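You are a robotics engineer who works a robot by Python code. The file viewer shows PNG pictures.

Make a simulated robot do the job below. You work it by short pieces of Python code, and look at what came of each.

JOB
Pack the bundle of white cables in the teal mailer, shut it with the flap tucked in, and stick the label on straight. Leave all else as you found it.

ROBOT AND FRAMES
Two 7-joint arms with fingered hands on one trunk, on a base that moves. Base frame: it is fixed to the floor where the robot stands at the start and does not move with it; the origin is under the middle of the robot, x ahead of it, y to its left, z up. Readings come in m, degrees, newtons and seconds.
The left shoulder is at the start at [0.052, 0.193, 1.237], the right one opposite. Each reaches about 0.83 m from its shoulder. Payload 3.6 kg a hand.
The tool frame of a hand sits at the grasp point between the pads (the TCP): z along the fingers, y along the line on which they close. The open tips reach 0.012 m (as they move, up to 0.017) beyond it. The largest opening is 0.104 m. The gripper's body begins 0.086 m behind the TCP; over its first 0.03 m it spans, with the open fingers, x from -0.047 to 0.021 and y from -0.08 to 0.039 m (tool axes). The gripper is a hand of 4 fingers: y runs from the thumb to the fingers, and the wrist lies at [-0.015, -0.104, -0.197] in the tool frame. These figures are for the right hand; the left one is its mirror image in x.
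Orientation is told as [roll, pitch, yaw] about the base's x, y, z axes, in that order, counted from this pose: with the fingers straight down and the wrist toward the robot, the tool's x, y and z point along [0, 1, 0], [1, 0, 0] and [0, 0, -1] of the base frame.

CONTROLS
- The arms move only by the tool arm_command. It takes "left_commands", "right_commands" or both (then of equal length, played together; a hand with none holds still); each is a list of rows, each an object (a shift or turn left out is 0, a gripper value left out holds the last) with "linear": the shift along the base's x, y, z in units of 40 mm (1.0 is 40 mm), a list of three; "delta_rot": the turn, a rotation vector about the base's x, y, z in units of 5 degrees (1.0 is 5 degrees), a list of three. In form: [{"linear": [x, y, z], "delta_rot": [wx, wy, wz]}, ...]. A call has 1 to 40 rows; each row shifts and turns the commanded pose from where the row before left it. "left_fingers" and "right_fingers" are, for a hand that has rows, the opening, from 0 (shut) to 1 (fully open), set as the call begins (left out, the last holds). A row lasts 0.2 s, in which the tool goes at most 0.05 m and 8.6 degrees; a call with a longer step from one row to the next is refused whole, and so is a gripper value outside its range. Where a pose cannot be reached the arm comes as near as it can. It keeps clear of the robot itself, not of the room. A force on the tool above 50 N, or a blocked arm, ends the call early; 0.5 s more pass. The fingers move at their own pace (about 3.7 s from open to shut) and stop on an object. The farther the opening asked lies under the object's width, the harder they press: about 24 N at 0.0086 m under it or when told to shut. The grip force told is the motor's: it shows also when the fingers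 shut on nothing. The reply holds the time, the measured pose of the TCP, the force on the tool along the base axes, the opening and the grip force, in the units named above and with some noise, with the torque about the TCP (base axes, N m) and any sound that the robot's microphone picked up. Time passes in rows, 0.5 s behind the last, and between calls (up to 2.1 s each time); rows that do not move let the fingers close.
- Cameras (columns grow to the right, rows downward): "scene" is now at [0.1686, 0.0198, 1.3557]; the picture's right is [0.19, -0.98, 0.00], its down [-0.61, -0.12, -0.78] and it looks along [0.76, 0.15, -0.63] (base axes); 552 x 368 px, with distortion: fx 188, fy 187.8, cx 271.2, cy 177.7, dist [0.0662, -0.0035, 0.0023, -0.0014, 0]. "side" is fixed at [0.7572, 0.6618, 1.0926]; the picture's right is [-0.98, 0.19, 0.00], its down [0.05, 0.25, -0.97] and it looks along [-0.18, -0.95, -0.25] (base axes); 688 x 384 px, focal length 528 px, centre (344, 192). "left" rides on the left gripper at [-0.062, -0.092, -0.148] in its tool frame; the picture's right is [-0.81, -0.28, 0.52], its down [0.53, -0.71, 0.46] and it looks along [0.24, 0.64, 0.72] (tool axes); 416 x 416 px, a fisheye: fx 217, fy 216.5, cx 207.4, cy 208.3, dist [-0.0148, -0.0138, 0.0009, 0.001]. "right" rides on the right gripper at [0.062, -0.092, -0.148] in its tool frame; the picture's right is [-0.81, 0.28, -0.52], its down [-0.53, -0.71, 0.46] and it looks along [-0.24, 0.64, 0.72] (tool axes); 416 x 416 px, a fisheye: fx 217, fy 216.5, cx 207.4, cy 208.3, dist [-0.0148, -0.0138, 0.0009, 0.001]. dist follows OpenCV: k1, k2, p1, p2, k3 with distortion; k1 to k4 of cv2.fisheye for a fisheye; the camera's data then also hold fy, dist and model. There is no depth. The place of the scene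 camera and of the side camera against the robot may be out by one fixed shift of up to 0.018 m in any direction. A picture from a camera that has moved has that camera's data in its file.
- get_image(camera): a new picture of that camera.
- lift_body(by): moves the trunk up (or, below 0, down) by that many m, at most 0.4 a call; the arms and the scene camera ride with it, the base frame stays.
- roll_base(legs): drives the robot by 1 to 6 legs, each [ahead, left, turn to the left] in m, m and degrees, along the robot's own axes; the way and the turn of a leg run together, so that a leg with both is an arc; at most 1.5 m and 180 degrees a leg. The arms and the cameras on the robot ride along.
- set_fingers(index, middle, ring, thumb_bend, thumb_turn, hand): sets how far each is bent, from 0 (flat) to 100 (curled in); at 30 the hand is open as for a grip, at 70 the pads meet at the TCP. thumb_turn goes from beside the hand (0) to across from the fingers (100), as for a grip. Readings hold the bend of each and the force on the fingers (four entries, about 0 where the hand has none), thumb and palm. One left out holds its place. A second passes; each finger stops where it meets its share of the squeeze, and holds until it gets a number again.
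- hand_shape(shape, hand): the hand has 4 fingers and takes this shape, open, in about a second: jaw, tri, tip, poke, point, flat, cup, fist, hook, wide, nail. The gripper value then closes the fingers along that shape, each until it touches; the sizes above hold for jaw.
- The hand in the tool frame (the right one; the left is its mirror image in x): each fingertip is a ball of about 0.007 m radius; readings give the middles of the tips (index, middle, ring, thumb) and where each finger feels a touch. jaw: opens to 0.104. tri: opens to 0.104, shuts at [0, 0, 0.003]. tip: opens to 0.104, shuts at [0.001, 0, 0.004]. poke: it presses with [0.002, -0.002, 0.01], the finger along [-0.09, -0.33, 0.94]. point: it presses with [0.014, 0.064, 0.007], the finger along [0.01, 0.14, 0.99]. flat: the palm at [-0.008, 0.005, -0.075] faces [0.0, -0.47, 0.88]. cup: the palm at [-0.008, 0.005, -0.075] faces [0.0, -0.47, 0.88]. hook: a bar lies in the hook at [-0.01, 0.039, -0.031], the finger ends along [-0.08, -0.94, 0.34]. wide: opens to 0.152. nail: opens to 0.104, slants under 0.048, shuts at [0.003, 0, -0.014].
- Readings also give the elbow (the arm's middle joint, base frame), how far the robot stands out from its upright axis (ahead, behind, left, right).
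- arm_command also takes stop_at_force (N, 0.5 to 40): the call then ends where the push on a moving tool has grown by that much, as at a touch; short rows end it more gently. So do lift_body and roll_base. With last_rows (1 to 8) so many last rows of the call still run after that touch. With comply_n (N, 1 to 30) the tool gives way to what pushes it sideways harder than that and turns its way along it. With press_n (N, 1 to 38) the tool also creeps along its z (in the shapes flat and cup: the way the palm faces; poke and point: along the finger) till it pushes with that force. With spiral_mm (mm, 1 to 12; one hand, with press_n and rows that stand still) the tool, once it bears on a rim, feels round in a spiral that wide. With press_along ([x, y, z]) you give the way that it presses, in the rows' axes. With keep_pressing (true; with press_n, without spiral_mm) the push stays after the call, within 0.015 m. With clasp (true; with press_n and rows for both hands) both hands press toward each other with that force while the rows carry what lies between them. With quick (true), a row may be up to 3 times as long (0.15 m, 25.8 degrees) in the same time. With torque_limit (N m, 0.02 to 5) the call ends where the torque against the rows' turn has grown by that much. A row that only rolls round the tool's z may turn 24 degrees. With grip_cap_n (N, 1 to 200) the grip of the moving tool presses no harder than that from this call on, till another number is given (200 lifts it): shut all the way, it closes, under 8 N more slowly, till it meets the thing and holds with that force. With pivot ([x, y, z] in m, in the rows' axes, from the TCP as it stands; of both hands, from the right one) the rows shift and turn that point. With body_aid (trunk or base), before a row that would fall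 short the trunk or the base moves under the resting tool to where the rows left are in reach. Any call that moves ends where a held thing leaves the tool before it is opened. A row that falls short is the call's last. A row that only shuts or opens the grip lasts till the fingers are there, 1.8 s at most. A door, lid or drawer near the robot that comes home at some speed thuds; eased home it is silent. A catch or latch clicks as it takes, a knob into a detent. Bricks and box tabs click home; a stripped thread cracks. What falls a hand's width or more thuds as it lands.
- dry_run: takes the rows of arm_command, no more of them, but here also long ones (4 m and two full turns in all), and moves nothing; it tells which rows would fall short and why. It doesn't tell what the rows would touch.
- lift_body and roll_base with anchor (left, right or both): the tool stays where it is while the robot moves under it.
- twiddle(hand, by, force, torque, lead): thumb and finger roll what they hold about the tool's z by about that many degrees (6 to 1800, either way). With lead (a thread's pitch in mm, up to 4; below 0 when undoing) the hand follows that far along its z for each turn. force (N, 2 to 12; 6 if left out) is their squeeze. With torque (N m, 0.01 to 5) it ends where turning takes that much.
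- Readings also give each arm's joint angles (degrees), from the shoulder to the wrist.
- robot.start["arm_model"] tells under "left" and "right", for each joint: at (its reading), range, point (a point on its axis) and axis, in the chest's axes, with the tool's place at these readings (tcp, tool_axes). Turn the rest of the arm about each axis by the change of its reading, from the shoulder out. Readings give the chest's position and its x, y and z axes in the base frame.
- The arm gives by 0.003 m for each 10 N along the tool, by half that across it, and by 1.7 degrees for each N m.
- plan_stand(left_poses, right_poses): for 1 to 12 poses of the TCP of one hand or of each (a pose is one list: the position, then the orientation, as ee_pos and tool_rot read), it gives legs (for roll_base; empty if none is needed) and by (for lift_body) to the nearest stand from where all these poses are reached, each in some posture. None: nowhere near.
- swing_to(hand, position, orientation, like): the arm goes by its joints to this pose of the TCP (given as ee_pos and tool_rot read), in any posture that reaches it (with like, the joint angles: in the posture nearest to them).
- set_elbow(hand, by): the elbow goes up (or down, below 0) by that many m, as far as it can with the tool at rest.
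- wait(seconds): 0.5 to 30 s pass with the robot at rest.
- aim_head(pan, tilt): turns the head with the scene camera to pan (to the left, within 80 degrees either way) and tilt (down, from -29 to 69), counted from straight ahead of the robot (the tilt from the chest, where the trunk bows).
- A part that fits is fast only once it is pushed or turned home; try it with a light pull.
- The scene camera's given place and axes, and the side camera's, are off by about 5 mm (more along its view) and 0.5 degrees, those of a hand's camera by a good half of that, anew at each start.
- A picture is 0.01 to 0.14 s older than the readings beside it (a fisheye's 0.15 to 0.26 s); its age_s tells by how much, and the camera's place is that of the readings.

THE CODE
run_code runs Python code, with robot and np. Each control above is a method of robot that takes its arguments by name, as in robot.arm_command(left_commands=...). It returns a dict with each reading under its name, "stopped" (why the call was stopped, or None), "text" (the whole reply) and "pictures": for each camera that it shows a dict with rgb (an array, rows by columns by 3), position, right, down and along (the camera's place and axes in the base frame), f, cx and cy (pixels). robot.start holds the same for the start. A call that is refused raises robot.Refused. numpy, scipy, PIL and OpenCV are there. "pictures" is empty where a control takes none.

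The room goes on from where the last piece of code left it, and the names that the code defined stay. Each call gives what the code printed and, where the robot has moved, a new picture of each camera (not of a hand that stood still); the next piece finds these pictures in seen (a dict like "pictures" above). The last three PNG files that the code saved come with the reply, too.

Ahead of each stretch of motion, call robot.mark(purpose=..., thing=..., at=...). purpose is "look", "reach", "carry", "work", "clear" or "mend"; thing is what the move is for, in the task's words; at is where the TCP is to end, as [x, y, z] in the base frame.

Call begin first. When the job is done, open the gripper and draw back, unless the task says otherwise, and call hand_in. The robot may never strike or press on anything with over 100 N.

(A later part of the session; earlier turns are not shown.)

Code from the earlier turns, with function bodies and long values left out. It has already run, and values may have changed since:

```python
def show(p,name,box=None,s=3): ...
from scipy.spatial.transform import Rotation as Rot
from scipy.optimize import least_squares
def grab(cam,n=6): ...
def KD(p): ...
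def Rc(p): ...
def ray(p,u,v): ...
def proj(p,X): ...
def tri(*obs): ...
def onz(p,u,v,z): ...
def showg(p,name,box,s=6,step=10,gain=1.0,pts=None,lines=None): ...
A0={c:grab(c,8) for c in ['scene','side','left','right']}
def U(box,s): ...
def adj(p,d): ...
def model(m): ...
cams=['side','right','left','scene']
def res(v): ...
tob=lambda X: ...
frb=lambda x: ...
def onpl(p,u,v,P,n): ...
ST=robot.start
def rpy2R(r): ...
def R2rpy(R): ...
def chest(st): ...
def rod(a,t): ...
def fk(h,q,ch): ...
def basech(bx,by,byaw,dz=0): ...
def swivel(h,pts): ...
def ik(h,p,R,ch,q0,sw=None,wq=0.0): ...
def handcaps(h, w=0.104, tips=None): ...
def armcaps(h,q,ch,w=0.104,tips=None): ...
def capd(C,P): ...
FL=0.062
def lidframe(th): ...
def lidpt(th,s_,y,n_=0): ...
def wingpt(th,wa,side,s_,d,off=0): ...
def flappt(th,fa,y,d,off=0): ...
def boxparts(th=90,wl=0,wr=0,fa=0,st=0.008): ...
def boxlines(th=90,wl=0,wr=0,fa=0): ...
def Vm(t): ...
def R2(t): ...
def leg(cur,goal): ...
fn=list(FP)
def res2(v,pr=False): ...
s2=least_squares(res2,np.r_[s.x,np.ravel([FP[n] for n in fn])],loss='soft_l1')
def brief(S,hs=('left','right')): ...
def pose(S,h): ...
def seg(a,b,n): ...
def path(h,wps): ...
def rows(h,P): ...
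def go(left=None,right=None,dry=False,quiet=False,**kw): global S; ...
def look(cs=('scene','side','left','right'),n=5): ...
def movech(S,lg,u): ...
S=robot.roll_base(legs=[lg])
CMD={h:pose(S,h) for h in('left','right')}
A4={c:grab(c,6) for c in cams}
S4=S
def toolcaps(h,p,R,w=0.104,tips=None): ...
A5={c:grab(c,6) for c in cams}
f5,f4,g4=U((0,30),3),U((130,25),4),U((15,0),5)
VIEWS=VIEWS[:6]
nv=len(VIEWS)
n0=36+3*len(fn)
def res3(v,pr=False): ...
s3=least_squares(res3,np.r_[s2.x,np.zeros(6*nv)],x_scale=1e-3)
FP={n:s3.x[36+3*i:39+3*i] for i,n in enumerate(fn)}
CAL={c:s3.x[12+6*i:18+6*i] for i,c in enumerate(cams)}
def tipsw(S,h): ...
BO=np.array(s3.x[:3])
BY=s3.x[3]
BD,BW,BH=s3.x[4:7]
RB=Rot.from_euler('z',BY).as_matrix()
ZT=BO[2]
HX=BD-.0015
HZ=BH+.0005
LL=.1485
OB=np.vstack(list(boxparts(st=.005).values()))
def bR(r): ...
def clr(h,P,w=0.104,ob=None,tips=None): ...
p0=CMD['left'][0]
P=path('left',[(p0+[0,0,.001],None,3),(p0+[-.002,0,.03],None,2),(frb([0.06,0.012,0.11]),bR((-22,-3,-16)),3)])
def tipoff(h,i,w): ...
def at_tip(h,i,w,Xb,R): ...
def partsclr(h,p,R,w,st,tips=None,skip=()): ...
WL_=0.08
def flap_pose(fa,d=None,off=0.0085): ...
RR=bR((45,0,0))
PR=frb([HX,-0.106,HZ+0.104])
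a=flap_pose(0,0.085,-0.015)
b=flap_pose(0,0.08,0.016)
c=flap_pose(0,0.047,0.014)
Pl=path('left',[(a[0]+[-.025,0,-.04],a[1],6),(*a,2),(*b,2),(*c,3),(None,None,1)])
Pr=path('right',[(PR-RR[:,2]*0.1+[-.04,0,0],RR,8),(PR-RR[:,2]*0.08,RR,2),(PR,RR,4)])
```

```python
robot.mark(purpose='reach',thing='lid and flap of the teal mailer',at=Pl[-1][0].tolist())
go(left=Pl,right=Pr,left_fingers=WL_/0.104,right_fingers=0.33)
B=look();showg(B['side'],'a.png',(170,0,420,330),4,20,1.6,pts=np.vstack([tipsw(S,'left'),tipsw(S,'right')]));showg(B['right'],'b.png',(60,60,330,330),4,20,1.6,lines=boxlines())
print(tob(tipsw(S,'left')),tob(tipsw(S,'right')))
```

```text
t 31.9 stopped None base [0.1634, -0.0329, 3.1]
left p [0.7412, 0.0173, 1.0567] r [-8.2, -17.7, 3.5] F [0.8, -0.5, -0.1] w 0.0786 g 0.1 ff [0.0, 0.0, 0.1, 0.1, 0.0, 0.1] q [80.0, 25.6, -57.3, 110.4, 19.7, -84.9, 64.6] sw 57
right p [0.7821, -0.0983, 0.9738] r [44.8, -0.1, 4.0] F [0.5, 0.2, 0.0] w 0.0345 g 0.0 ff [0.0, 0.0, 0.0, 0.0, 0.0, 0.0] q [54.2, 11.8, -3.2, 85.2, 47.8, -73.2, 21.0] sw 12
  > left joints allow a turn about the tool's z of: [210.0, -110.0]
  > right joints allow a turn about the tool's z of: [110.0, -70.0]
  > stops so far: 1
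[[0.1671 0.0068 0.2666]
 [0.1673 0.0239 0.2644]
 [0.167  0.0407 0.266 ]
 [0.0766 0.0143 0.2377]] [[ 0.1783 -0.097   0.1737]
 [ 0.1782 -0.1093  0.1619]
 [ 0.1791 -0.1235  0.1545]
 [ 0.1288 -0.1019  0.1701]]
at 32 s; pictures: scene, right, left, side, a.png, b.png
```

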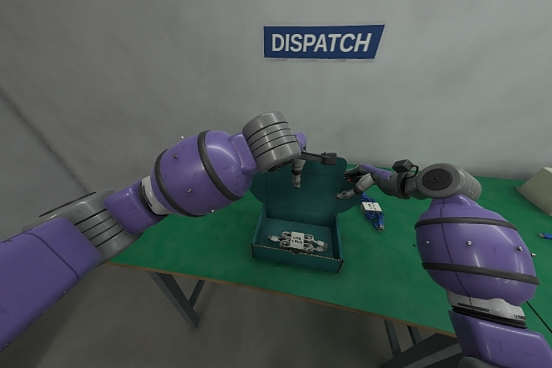

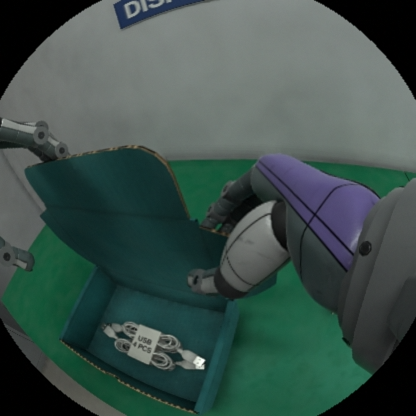

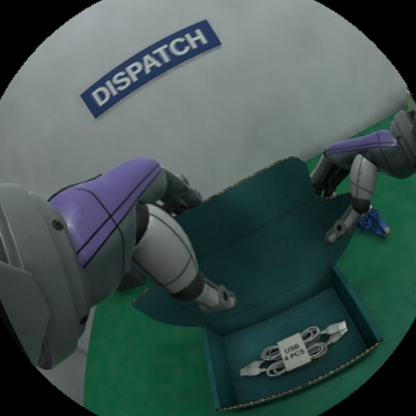

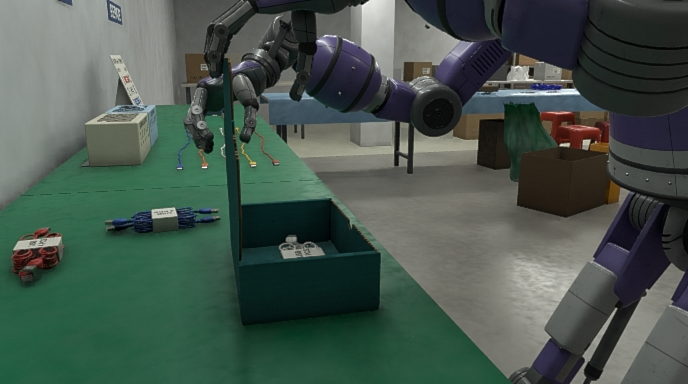

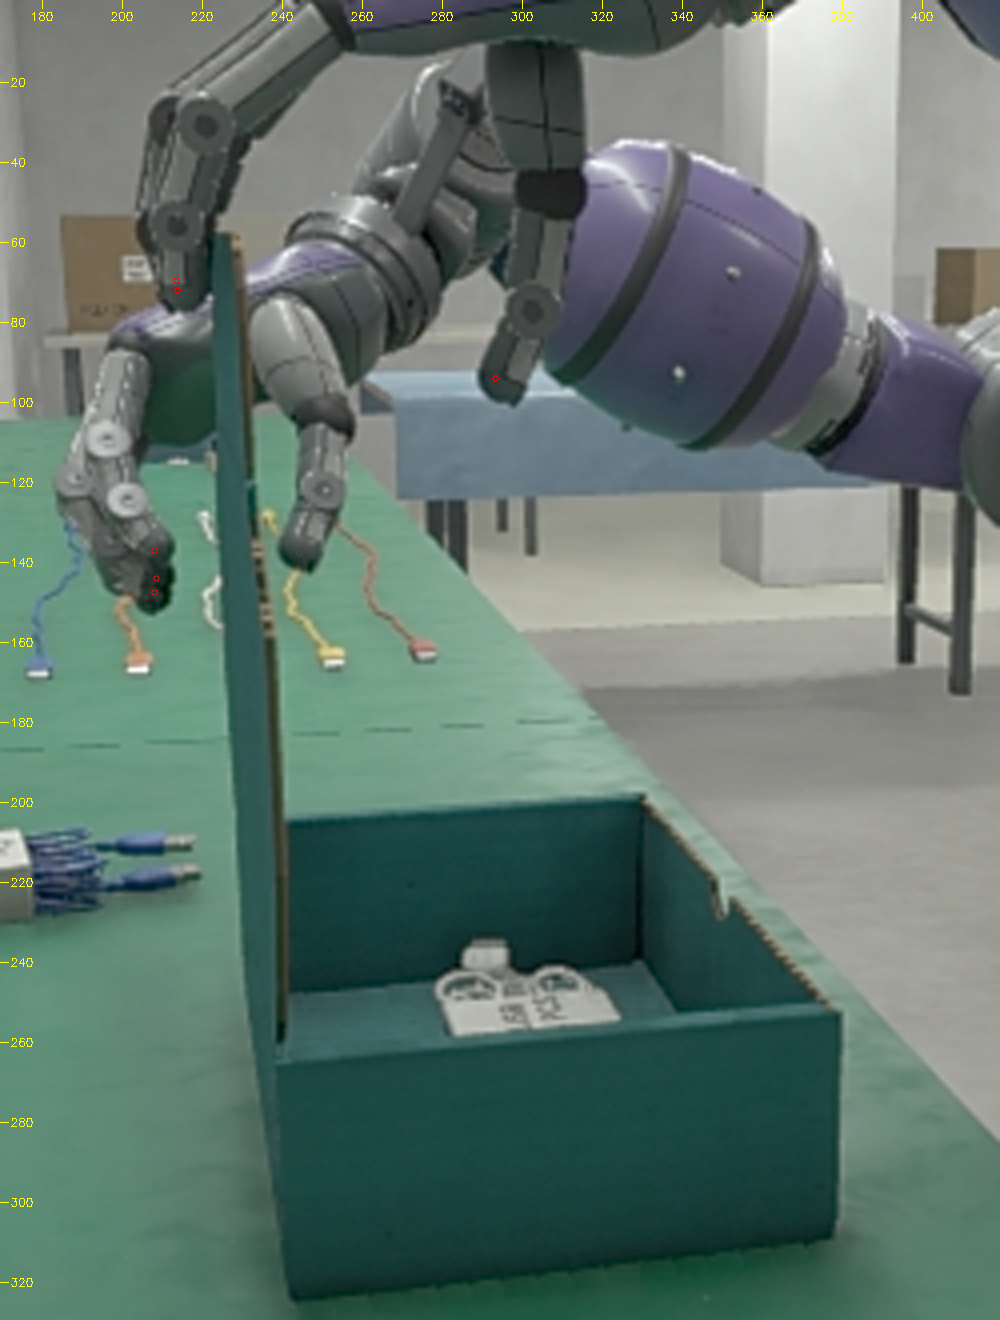

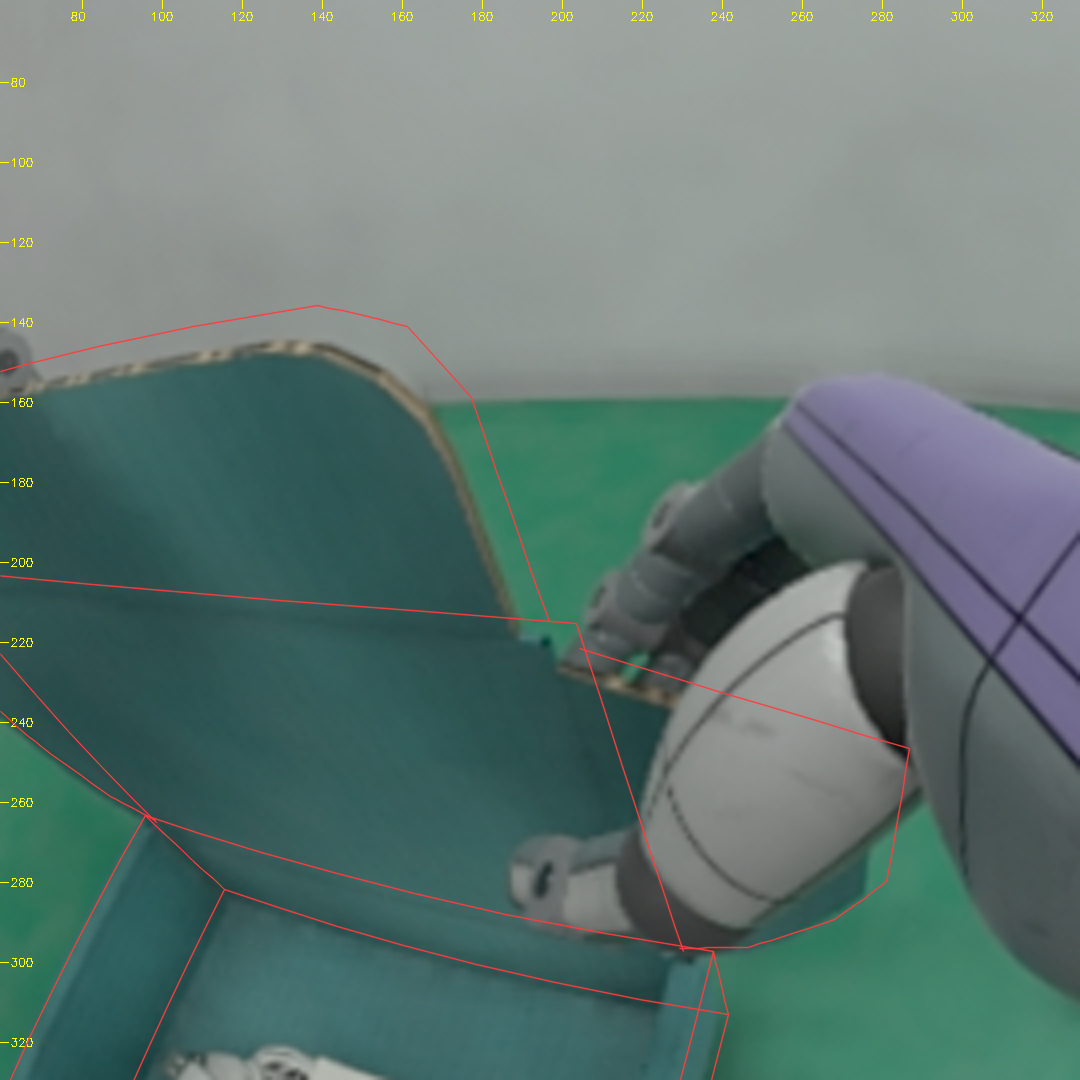

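```python
A7={c:grab(c,5) for c in cams};S7=S
robot.mark(purpose='work',thing='tuck flap of the teal mailer',at=flap_pose(128)[0].tolist())
go(right=path('right',[(None,None,3)]),right_fingers=0.0,grip_cap_n=8)
go(left=[flap_pose(f) for f in np.linspace(3,75,7)])
B=look(('side','right'));showg(B['side'],'a.png',(170,0,420,330),3,20,1.6,pts=tipsw(S,'left'),lines=boxlines(90,0,0,75));brief(S,['right'])
```

```text
t 34.3 stopped None base [0.1634, -0.0329, 3.1]
right p [0.7841, -0.0994, 0.9741] r [44.8, -0.2, 4.0] F [0.9, 0.1, 0.1] w 0.0 g 8.0 ff [4.8, 1.8, 2.1, 0.1, 8.1, 0.0] q [54.2, 11.8, -3.2, 85.3, 47.8, -73.3, 20.9] sw 12
  > left_mean force: [-0.04, -0.01, 0.02]
  > right_mean force: [0.22, 0.01, -0.07]
  > right_touch: [[0.006, -0.0014, 0.0036], [-0.0125, -0.0015, 0.0044], [-0.0272, -0.0027, 0.0008], [0.0007, -0.0043, 0.0029]]
  > right joints allow a turn about the tool's z of: [110.0, -70.0]
  > stops so far: 1
t 36.2 stopped None base [0.1634, -0.0329, 3.1]
left p [0.6911, 0.016, 1.0212] r [-8.0, -31.1, 3.8] F [2.4, 1.4, 3.6] w 0.0778 g 0.0 ff [4.6, 0.1, 0.1, 0.0, 0.0, 0.1] q [69.0, 31.0, -65.9, 123.9, -5.0, -82.5, 74.5] sw 59
  > left_touch: [[-0.0087, 0.0433, -0.0305], -, -, -]
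  > right_touch: [-, [-0.012, -0.0025, 0.0048], [-0.0293, 0.0006, 0.0015], [0.0005, -0.0091, 0.0032]]
  > left joints allow a turn about the tool's z of: [80.0, -80.0]
  > stops so far: 1
t 36.2 stopped None base [0.1634, -0.0329, 3.1]
right p [0.782, -0.0976, 0.9727] r [44.9, -0.1, 4.1] F [-3.4, 1.4, 0.3] w 0.0 g 7.9 ff [0.0, 1.1, 5.2, 0.1, 9.9, 0.0] q [54.0, 11.7, -3.2, 85.1, 47.9, -73.1, 20.6] sw 12
  > left_touch: [[-0.0087, 0.0433, -0.0305], -, -, -]
  > right_touch: [-, [-0.012, -0.0025, 0.0048], [-0.0293, 0.0006, 0.0015], [0.0005, -0.0091, 0.0032]]
  > left joints allow a turn about the tool's z of: [80.0, -80.0]
  > stops so far: 1
at 36 s; pictures: scene, right, left, side, a.png
```

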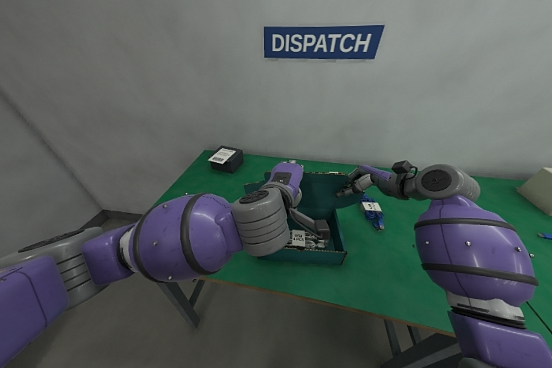

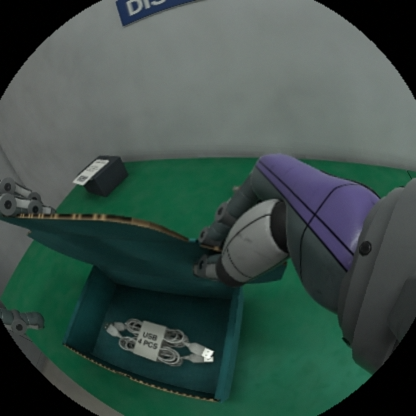

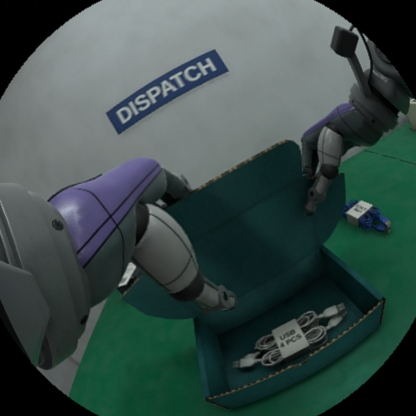

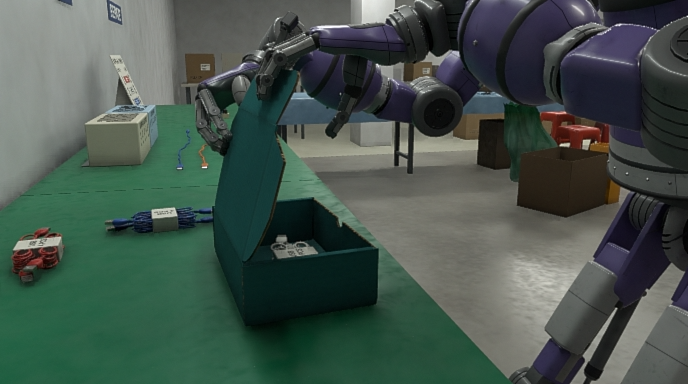

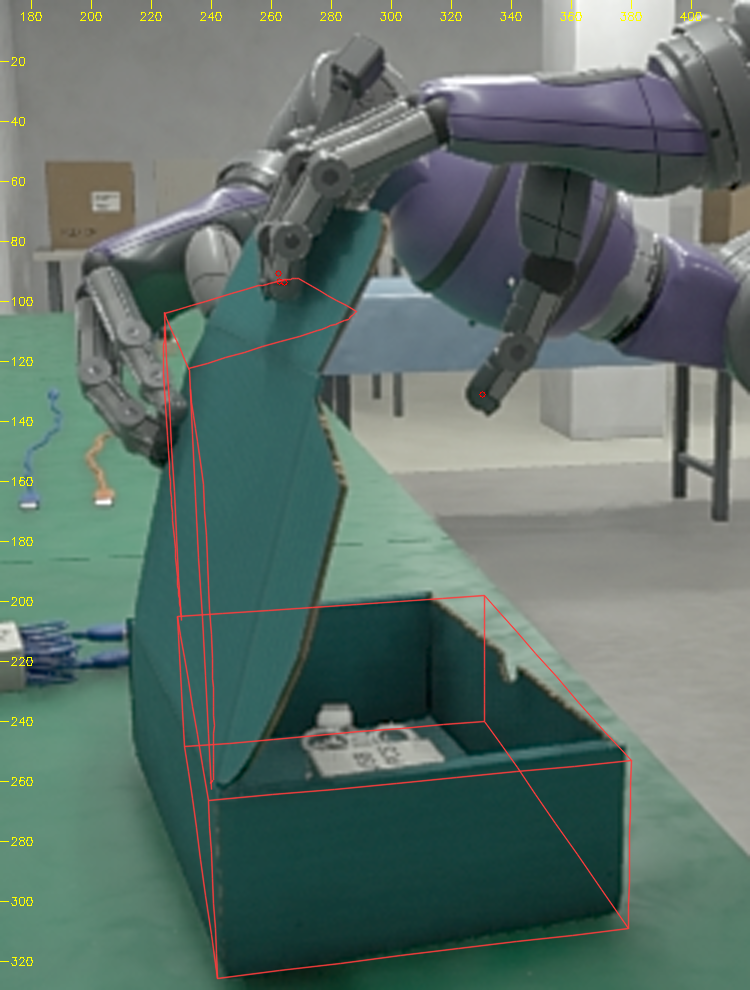

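```python
S=robot.wait(seconds=0.5);brief(S);print(S['left_ft_torque'],S['right_ft_torque'],S['left_fingertips'],S['right_fingertips'])
B=look();B8=B
showg(B['side'],'a.png',(190,50,400,340),4,20,1.8)
showg(B['left'],'b.png',(110,120,400,416),4,20,1.9)
showg(B['right'],'c.png',(0,180,300,416),4,20,1.9)
```

```text
t 36.7 stopped None base [0.1634, -0.0329, 3.1]
left p [0.6914, 0.0162, 1.0216] r [-8.0, -31.1, 3.8] F [2.9, -1.2, 3.7] w 0.078 g 0.2 ff [4.5, 0.0, 0.0, 0.0, 0.1, 0.0] q [69.0, 31.0, -65.8, 124.0, -4.9, -82.4, 74.5] sw 59
right p [0.7821, -0.0977, 0.9727] r [44.9, -0.1, 4.1] F [-2.2, 1.8, 0.3] w 0.0 g 8.2 ff [1.6, 0.7, 5.0, 0.1, 10.8, 0.1] q [54.0, 11.7, -3.2, 85.1, 48.0, -73.0, 20.6] sw 12
  > left_mean force: [2.84, -0.12, 3.89]
  > left_touch: [[-0.0083, 0.0418, -0.0298], -, -, -]
  > right_mean force: [-2.62, 1.71, -0.16]
  > right_touch: [[0.0041, -0.007, 0.0032], [-0.0127, -0.0022, 0.0055], [-0.0297, -0.0002, 0.0022], [0.0008, -0.0097, 0.0029]]
  > stops so far: 1
[0.02, 0.03, -0.03] [-0.01, -0.16, 0.12] [[-0.006, 0.0462, 0.0046], [0.0099, 0.0474, 0.0037], [0.0269, 0.0479, 0.0006], [0.0008, -0.0475, 0.0032]] [[0.0052, -0.0006, 0.0024], [-0.0109, 0.0041, 0.0042], [-0.0287, 0.0048, 0.0012], [-0.0005, -0.0138, 0.0039]]
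at 37 s; pictures: scene, side, a.png, b.png, c.png
```

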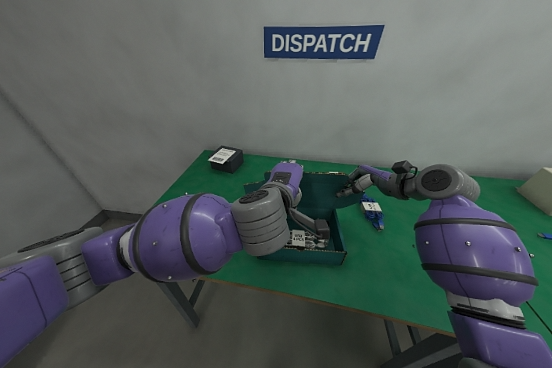

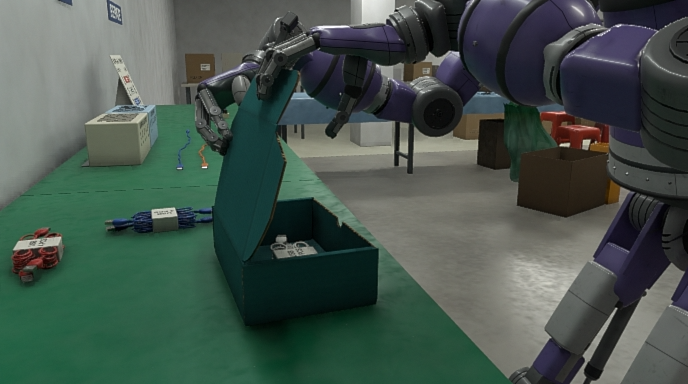

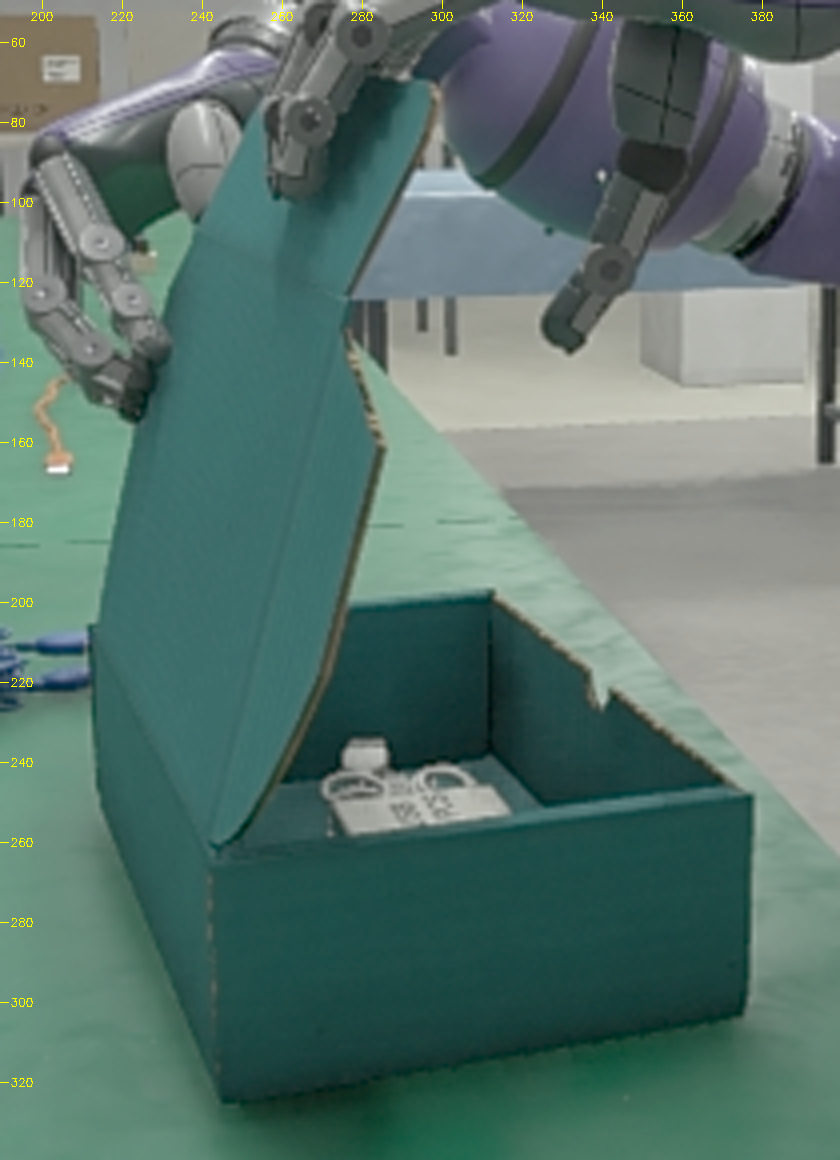

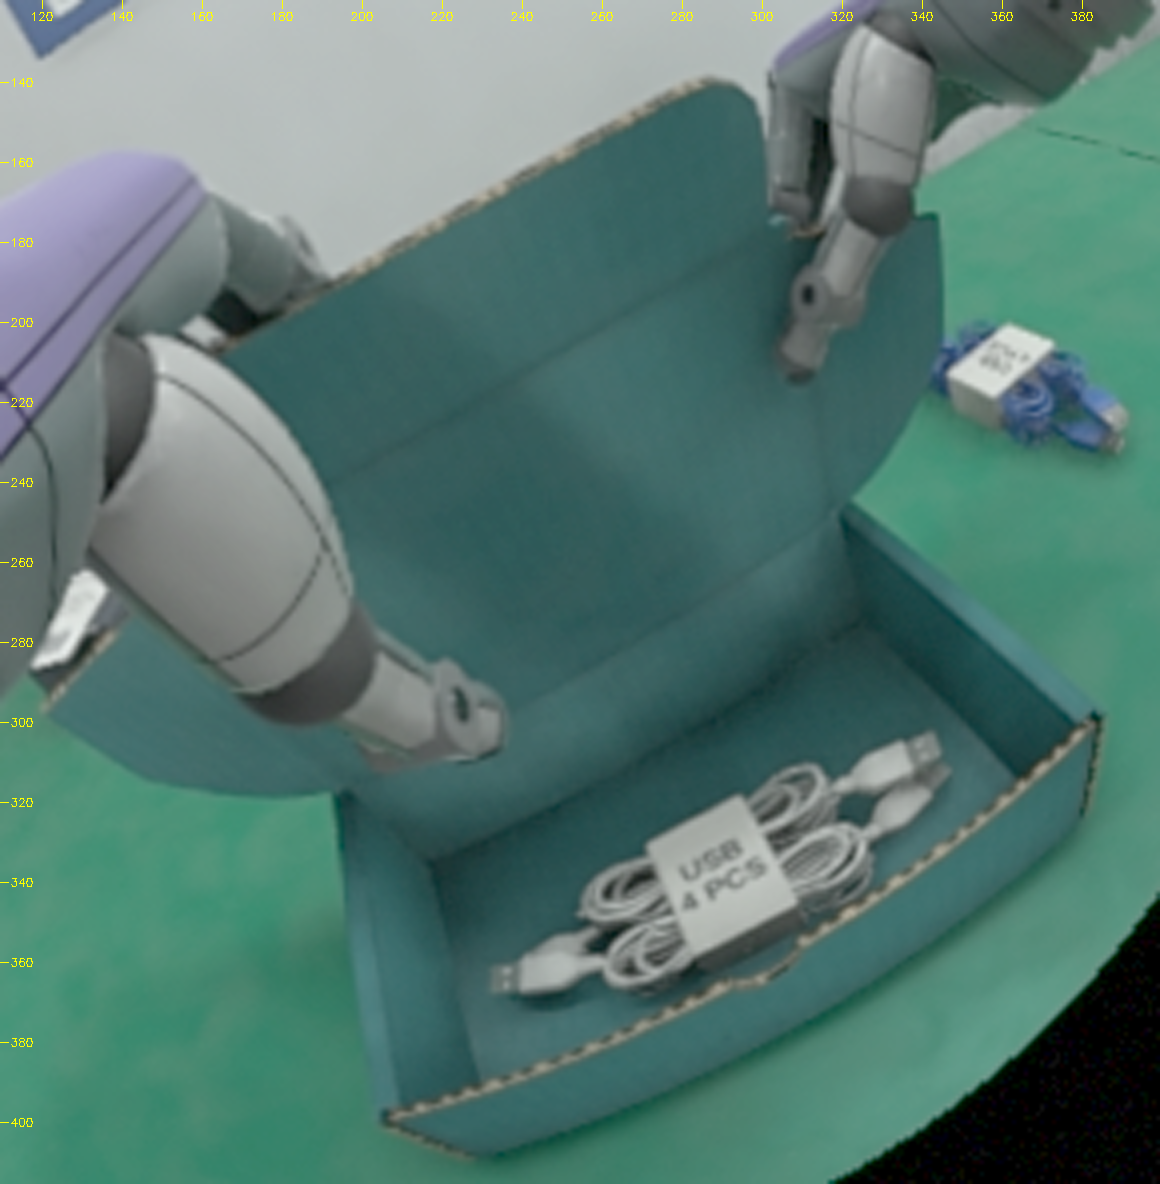

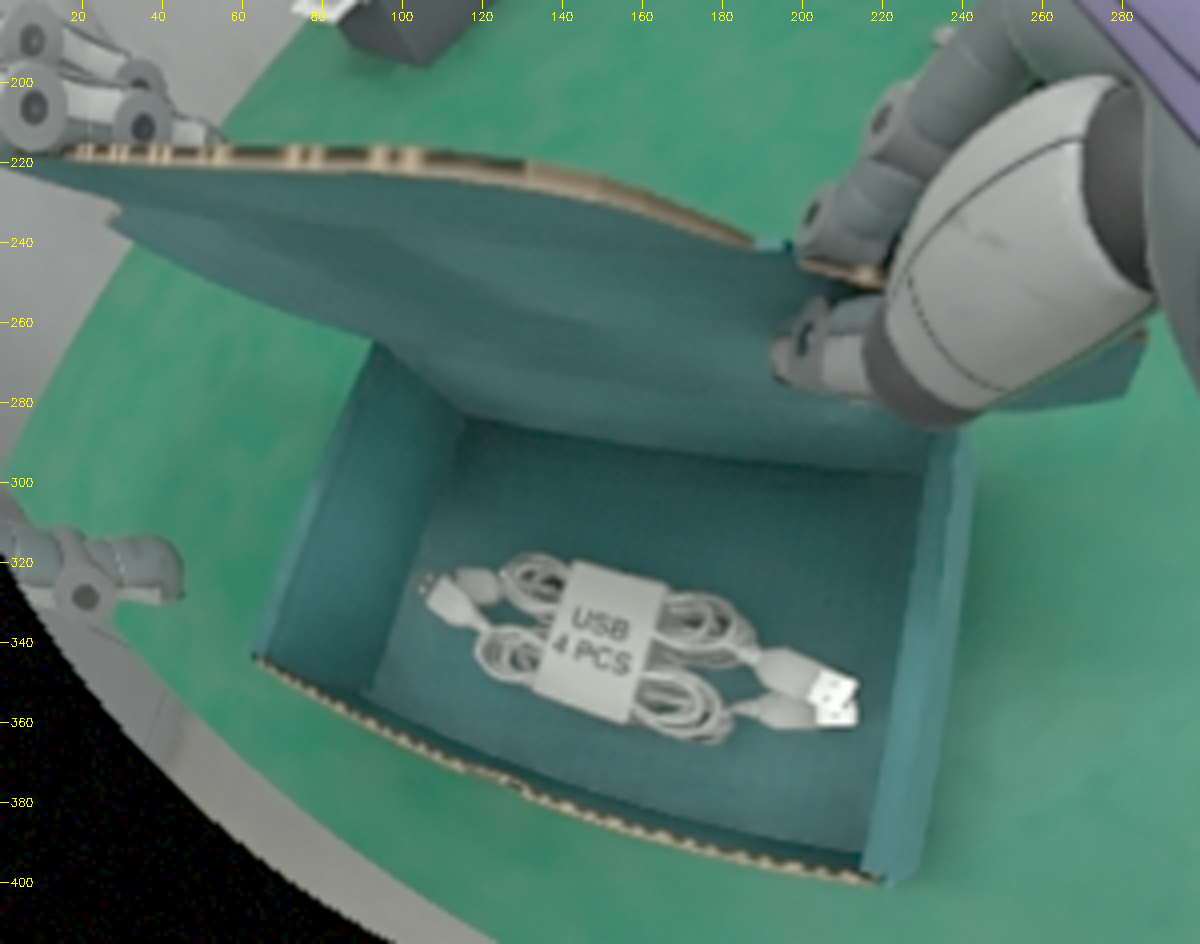

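```python
def named(st):
    th,wl,wr,fa=st;h=BW/2
    M=dict(FLT=[0,h,BH],FLB=[0,h,.001],FRT=[0,-h,BH],FRB=[0,-h,.001],BLT=[BD,h,BH],BLB=[BD,h,.001],BRT=[BD,-h,BH],BRB=[BD,-h,.001],
      WL=wingpt(th,wl,1,.121,.0605),WR=wingpt(th,wr,-1,.121,.0605),WL2=wingpt(th,wl,1,.066,.0605),WR2=wingpt(th,wr,-1,.066,.0605),CL=lidpt(th,LL,.1103),CR=lidpt(th,LL,-.1103))
    return {k:np.array(v,float) for k,v in M.items()}
STATE=np.array([90,0,0,0.]);TILT=np.zeros(3)
def fitbox(obs,st0=None,free=False,apply=True):
    # obs: list of (picture, {name:(u,v)}); names E*: a point on the flap's free edge, K*: on the flap's crease, SL*/SR*: on the flap's side edges
    global BO,BY,RB,STATE
    st0=STATE if st0 is None else np.array(st0,float)
    def f(v,pr=False):
        R=Rot.from_euler('xyz',[v[8],v[9],v[2]]).as_matrix();O=np.array([v[0],v[1],ZT+v[7]]);st=v[3:7];M=named(st);r=[]
        for p,ob in obs:
            for n,uv in ob.items():
                if n in M: e=proj(p,R@M[n]+O)[0]-uv
                else:
                    if n[0]=='E':a,b=flappt(st[0],st[3],-.11,FL),flappt(st[0],st[3],.11,FL)
                    elif n[0]=='K':a,b=lidpt(st[0],LL,-.11),lidpt(st[0],LL,.11)
                    else:y=.1055*(1 if n[1]=='L' else -1);a,b=flappt(st[0],st[3],y,0),flappt(st[0],st[3],y,.08)
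                    a,b=R@a+O,R@b+O;o,d=ray(p,*uv);nn=np.cross(a-o,b-o);e=np.array([d@nn/np.linalg.norm(nn)*p['f']])
                if pr:print(n,e.round(1),end=' ')
                r+=list(e)
            if pr:print()
        return np.r_[r,(st-st0)*0.01,(v[:2]-BO[:2])*20,(v[2]-BY)*2,v[7:]*([300,30,30] if free else 1e5)]
    so=least_squares(f,np.r_[BO[:2],BY,st0,0,0,0],loss='soft_l1',x_scale=[1e-3,1e-3,1e-2,1,1,1,1,1e-3,1e-2,1e-2]);v=so.x;f(v,1)
    print('box',v[:2],'yaw %.1f'%np.degrees(v[2]),'lid,wl,wr,flap',v[3:7].round(1),'dz %.4f'%v[7],'tilt',np.degrees(v[8:]).round(1))
    if apply: BO=np.array([v[0],v[1],ZT]);BY=v[2];RB=Rot.from_euler('z',BY).as_matrix();STATE=v[3:7].copy()
    return v
a,b,c=U((190,50),4),U((110,120),4),U((0,180),4)
fitbox([(B['side'],dict(FLT=a(753,795),FLB=a(746,1015),BLB=a(221,1104),BLT=a(208,862),FRT=a(495,592),BRT=a(88,626),WL=a(381,450),CL=a(350,299),E=a(410,81),SL=a(420,150))),
 (B['left'],dict(FLT=b(378,1118),FRT=b(1104,716),BLT=b(332,795),WR=b(938,213),WL=b(42,712),CR=b(785,220),E1=b(650,103),E2=b(400,245))),
 (B['right'],dict(FLT=c(250,659),FRT=c(905,887),WL=c(108,221),CR=c(795,245),WR=c(1147,335),E=c(400,160)))],[75,0,0,10],free=True)
for h in('left','right'):
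    p,R=pose(S,h);print(tob(tipsw(S,h)))
```

```text
FLT [-0.1  0.4] FLB [ 0.4 -0.6] BLB [-0.  -0.7] BLT [0.8 1.2] FRT [-0.1  0.5] BRT [0.2 1. ] WL [0.2 0.4] CL [-0.5  2. ] E [-1.1] SL [-0.2] 
FLT [0.2 0.4] FRT [-0.4 -0.9] BLT [-0. -2.] WR [-0.1 -0.4] WL [-0.5 -1.6] CR [-0.1 -1.7] E1 [-0.5] E2 [-1.5] 
FLT [ 0.1 -0.1] FRT [-4.6 -0.9] WL [-1.2  0.2] CR [0.1 0.3] WR [0.6 0.2] E [0.3] 
box [ 0.6344 -0.0173] yaw 10.3 lid,wl,wr,flap [73.9  0.6  6.8 12.5] dz -0.0012 tilt [ 0.3 -0.5]
[[0.1026 0.0115 0.2409]
 [0.1061 0.0271 0.2403]
 [0.1081 0.0442 0.2412]
 [0.0234 0.0275 0.1928]]
[[ 0.1309 -0.1002  0.1732]
 [ 0.1345 -0.1108  0.1606]
 [ 0.1336 -0.1255  0.1502]
 [ 0.1174 -0.1017  0.1681]]
at 37 s; pictures: none, as the robot has not moved
```

```python
def ik2(x,z,d=FL):
    dx,dz=HX-x,z-HZ;r=np.hypot(dx,dz);fa=np.arccos(np.clip((r*r-LL**2-d*d)/(2*LL*d),-1,1))
    return np.degrees(np.arctan2(dz,dx)+np.arctan2(d*np.sin(fa),LL+d*np.cos(fa))),np.degrees(fa)
ct=np.array([-0.0083,0.0418,-0.0298]);pl,Rl=CMD['left'];c0=pl+Rl@ct;e0=flappt(STATE[0],STATE[3],0,FL);print(tob(c0),e0)
R1=bR((-3,-60,0));Pl=[];Pr=[];pr0,Rr0=CMD['right']
for _,R in seg((pl,Rl),(pl,R1),5): Pl.append((c0-R@ct,R));Pr.append((pr0,Rr0))
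for u in np.arange(1,8)/7:
    de=np.array([0.004,0,-0.027])*u;th,fa=ik2(e0[0]+de[0],e0[2]+min(0,de[2]+0.005))
    R=bR((-3,-60-5*u,0));Pl.append((c0+RB@de-R@ct,R));Pr.append((pr0+RB@(lidpt(th,.102,0)-lidpt(STATE[0],.102,0)),Rr0));print(round(th,1),round(fa,1),partsclr('left',*Pl[-1],WL_,(th,0,0,fa),skip=('f',)))
r=go(left=Pl,right=Pr,dry=True)
if 'every row is in reach' in r['text']:
    robot.mark(purpose='work',thing='tuck flap of the teal mailer',at=Pl[-1][0].tolist())
    go(left=Pl,right=Pr,stop_at_force=20)
```

```text
[0.0828 0.015  0.2648] [0.0829 0.     0.266 ]
74.4 13.7 {'flap': (0.0118, 'ft')}
77.5 24.5 {'flap': (0.0074, 'ft')}
80.0 34.4 {'flap': (0.0034, 'ft')}
81.9 42.1 {'flap': (0.0001, 'ft')}
83.4 48.7 {'flap': (-0.0027, 'ft')}
84.7 54.6 {'flap': (-0.0052, 'ft')}
85.8 59.9 {'flap': (-0.0072, 'ft')}
every row is in reach
t 39.6 stopped None base [0.1634, -0.0329, 3.1]
left p [0.7224, 0.0199, 0.9925] r [-3.4, -65.3, 10.4] F [-1.3, -0.7, 7.4] w 0.0791 g 0.0 ff [6.2, 0.5, 0.0, 0.0, 0.1, 0.0] q [61.9, 24.4, -80.9, 102.9, -59.2, -80.9, 96.3] sw 61
right p [0.8028, -0.0948, 0.9762] r [44.9, -0.2, 3.9] F [0.1, 0.7, -4.3] w 0.0 g 7.9 ff [5.8, 0.4, 2.7, 0.1, 9.4, 0.0] q [58.5, 13.5, -7.1, 79.2, 50.3, -69.8, 21.1] sw 16
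  > left_touch: [[-0.0088, 0.0404, -0.0343], [0.0114, 0.0418, 0.0038], -, -]
  > right_touch: [[0.0049, -0.0055, 0.003], [-0.011, -0.0023, 0.0048], [-0.0275, -0.0002, 0.0007], [0.0009, -0.007, 0.0039]]
  > left joints allow a turn about the tool's z of: [320.0, -140.0]
  > right joints allow a turn about the tool's z of: [100.0, -60.0]
  > stops so far: 1
at 40 s; pictures: scene, right, left, side
```

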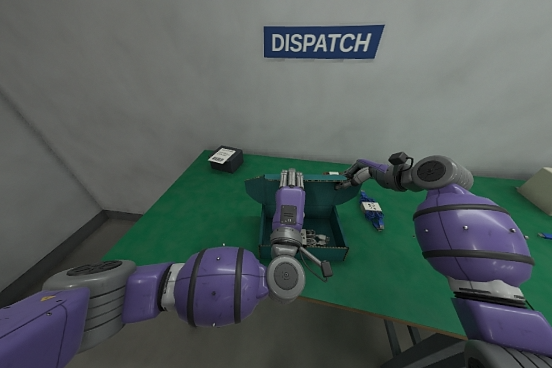

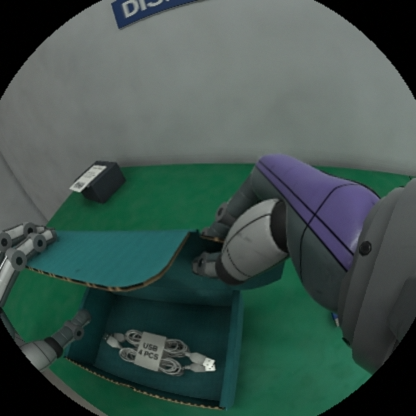

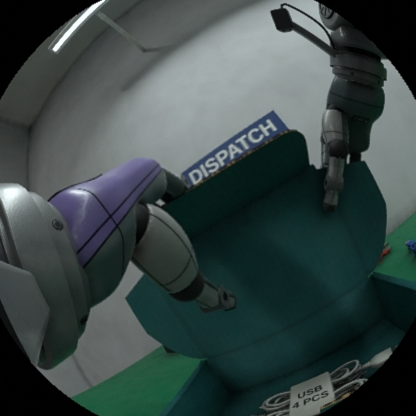

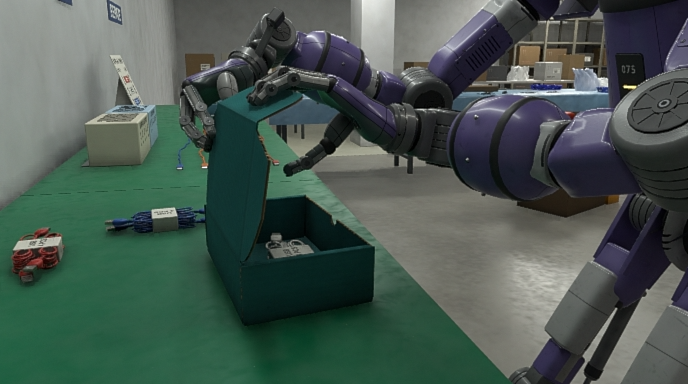

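```python
B=look();B9=B
showg(B['side'],'a.png',(170,50,400,340),4,20,1.8)
showg(B['right'],'c.png',(0,180,300,416),4,20,1.9)
showg(B['scene'],'b.png',(230,150,390,280),7,20,1.9)
```

```text
at 40 s; pictures: a.png, c.png, b.png
```

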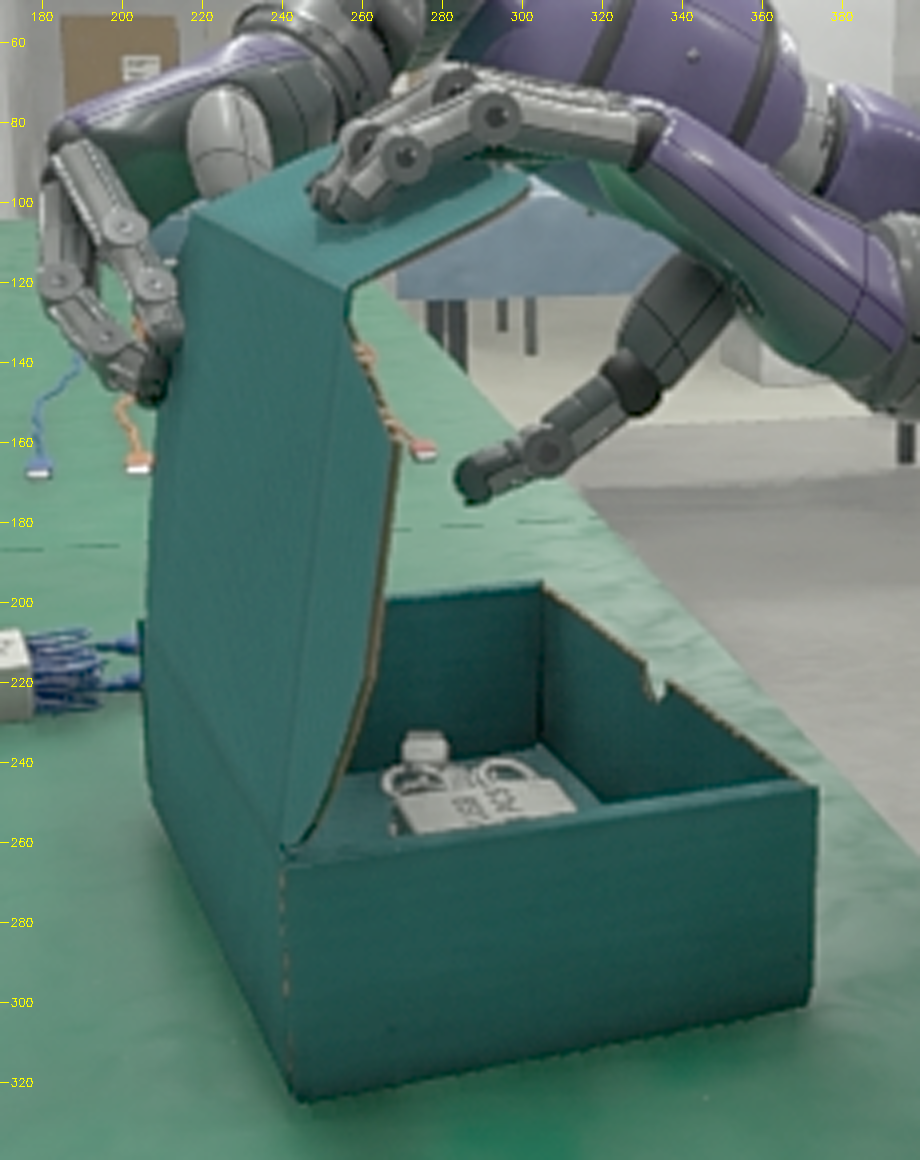

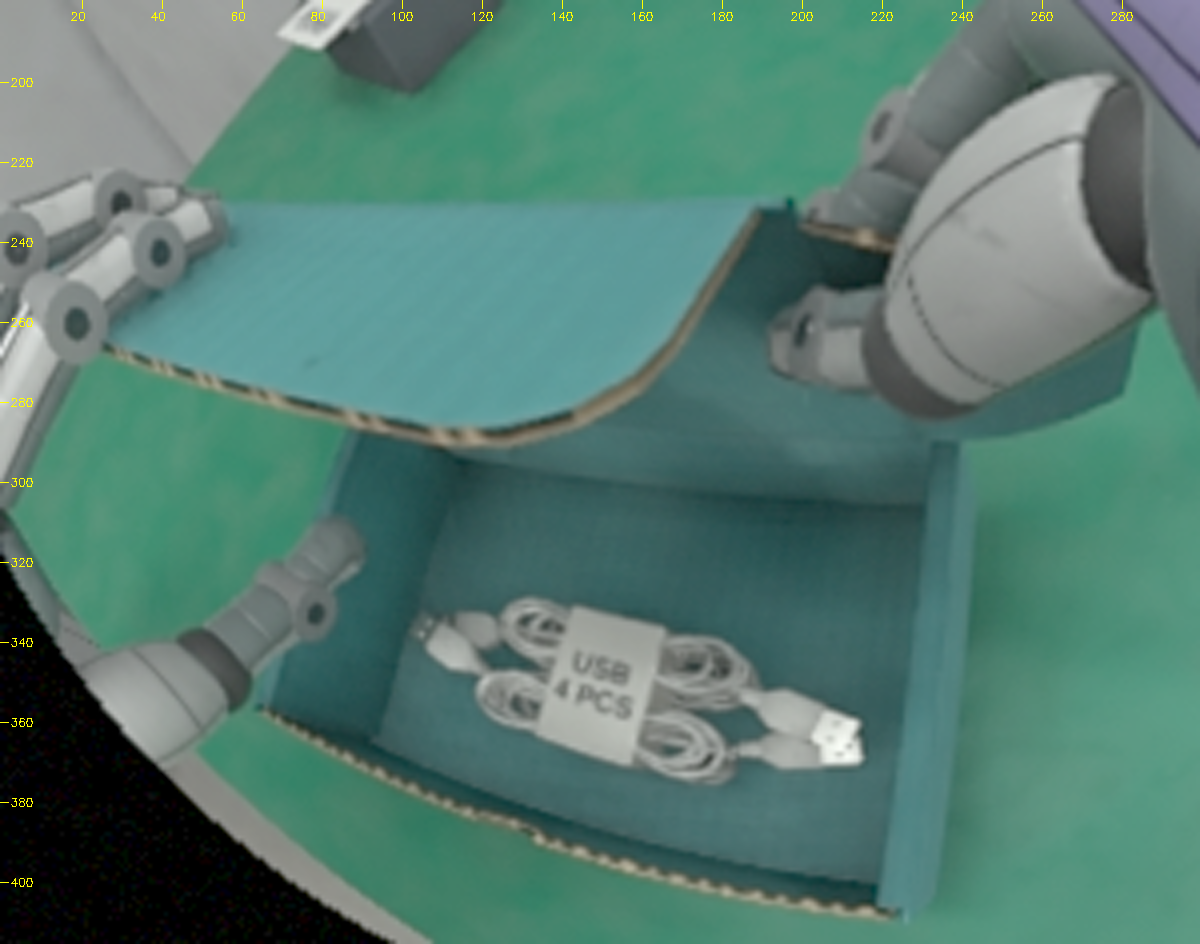

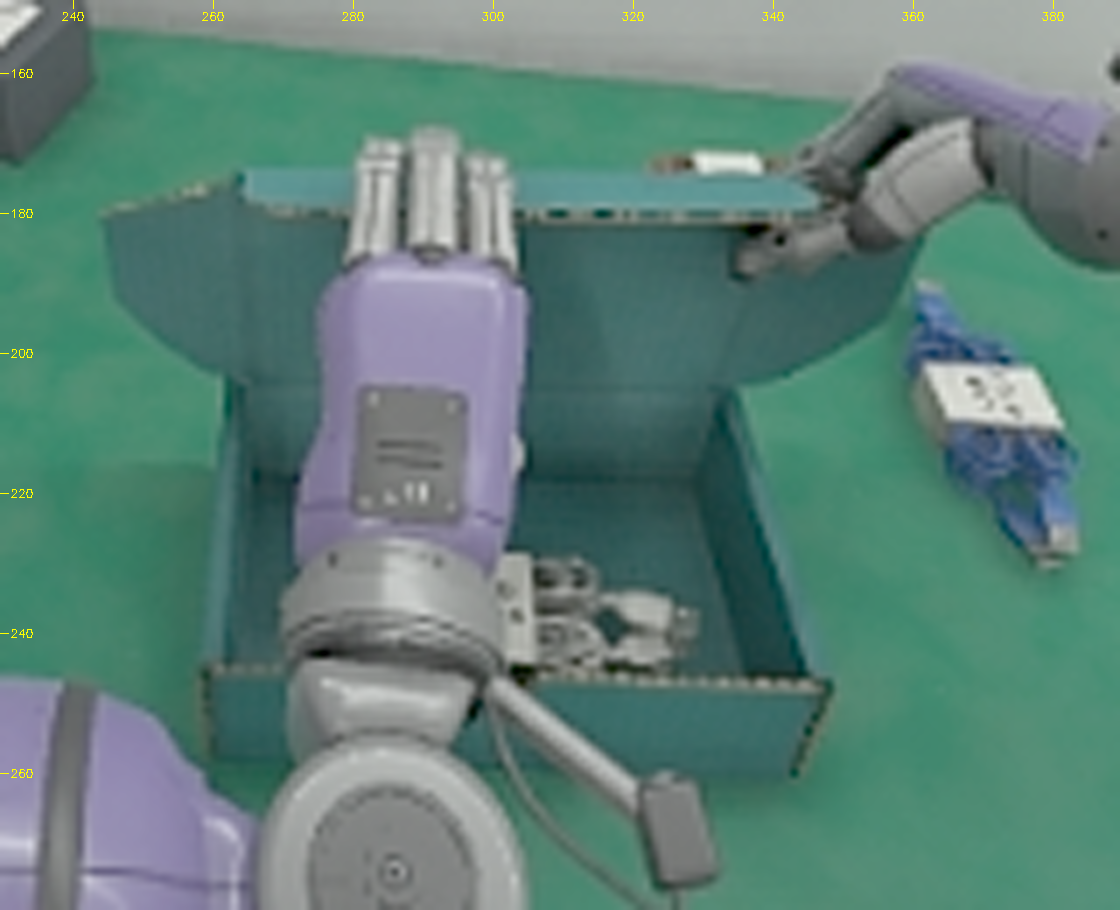

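```python
a,b,c=U((170,50),4),U((230,150),7),U((0,180),4)
fitbox([(B['side'],dict(FLT=a(819,787),FLB=a(809,1003),BLB=a(296,1103),BLT=a(280,864),FRT=a(542,581),BRT=a(137,620),WL=a(397,442),CL=a(347,290),SL=a(470,232))),
 (B['scene'],dict(FLT=b(201,670),FRT=b(833,686),FRB=b(798,777),WL=b(101,213),CL=b(240,173))),
 (B['right'],dict(FLT=c(255,710),FRT=c(925,921),CR=c(797,205),E=c(300,403),E2=c(130,356),SR=c(715,290)))],[82,0,0,55],free=True)
for h in('left','right'): print(tob(tipsw(S,h)))
print(S['left_ft_torque'],S['right_ft_torque'])
```

```text
FLT [-0.9  0.1] FLB [ 0.2 -0.7] BLB [-0.9 -1.2] BLT [0.6 0.4] FRT [-0.3  0.3] BRT [-0.3  0.6] WL [-0.1  0.3] CL [0.3 0.8] SL [1.9] 
FLT [0.7 0.3] FRT [0.3 0.4] FRB [-0.3  0.2] WL [0.3 0.4] CL [ 0.  -0.2] 
FLT [-0.1  0.8] FRT [-4.5 -0. ] CR [-0.1 -0.4] E [0.2] E2 [0.2] SR [0.] 
box [ 0.6424 -0.0243] yaw 12.6 lid,wl,wr,flap [80.9  0.2 -0.  55.3] dz 0.0011 tilt [-0.5 -0.4]
[[0.1106 0.0186 0.2313]
 [0.1126 0.0356 0.2327]
 [0.1107 0.0517 0.2337]
 [0.0708 0.027  0.1466]]
[[ 0.141  -0.0969  0.177 ]
 [ 0.1455 -0.1092  0.1645]
 [ 0.1429 -0.1234  0.154 ]
 [ 0.1287 -0.0982  0.1722]]
[0.02, -0.09, 0.0] [0.01, -0.07, 0.06]
at 40 s; pictures: none, as the robot has not moved
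```

```python
th=STATE[0]
Pl=path('left',[(*at_tip('left',1,WL_,np.array([0.115,0.03,0.242]),bR((-3,-48,0))),3),(*at_tip('left',1,WL_,flappt(th,33,0.012,0.051,0.0095),bR((-3,-38,0))),3)])
Pr=path('right',[(CMD['right'][0]-[0,0,0.0015],None,3),(None,None,3)])
go(left=Pl,right=Pr)
B=look(('side','right'));showg(B['side'],'a.png',(170,30,400,340),4,20,1.8,lines=boxlines(th,0,0,40));showg(B['right'],'c.png',(0,160,300,416),4,20,1.9,lines=boxlines(th,0,0,40))
```

```text
t 41.2 stopped None base [0.1634, -0.0329, 3.1]
left p [0.703, -0.0098, 1.0359] r [-3.3, -37.9, 12.7] F [0.9, -0.1, 0.1] w 0.0787 g 0.0 ff [0.8, 0.0, 0.0, 0.0, 0.1, 0.1] q [67.0, 16.1, -66.7, 116.4, -23.4, -95.9, 70.4] sw 50
right p [0.8025, -0.0957, 0.9777] r [44.7, -0.3, 4.1] F [0.1, -1.4, 0.4] w 0.0 g 8.1 ff [5.7, 0.5, 3.4, 0.0, 10.1, 0.0] q [58.5, 13.6, -7.1, 79.2, 50.4, -69.8, 21.0] sw 16
  > left_touch: [[-0.0061, 0.0403, 0.005], -, -, -]
  > right_touch: [[0.005, -0.0044, 0.0027], [-0.0119, -0.0012, 0.0052], [-0.0281, 0.0011, 0.0012], [0.001, -0.0074, 0.0039]]
  > left joints allow a turn about the tool's z of: [290.0, -70.0]
  > right joints allow a turn about the tool's z of: [100.0, -60.0]
  > stops so far: 1
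at 41 s; pictures: scene, left, side, a.png, c.png
```

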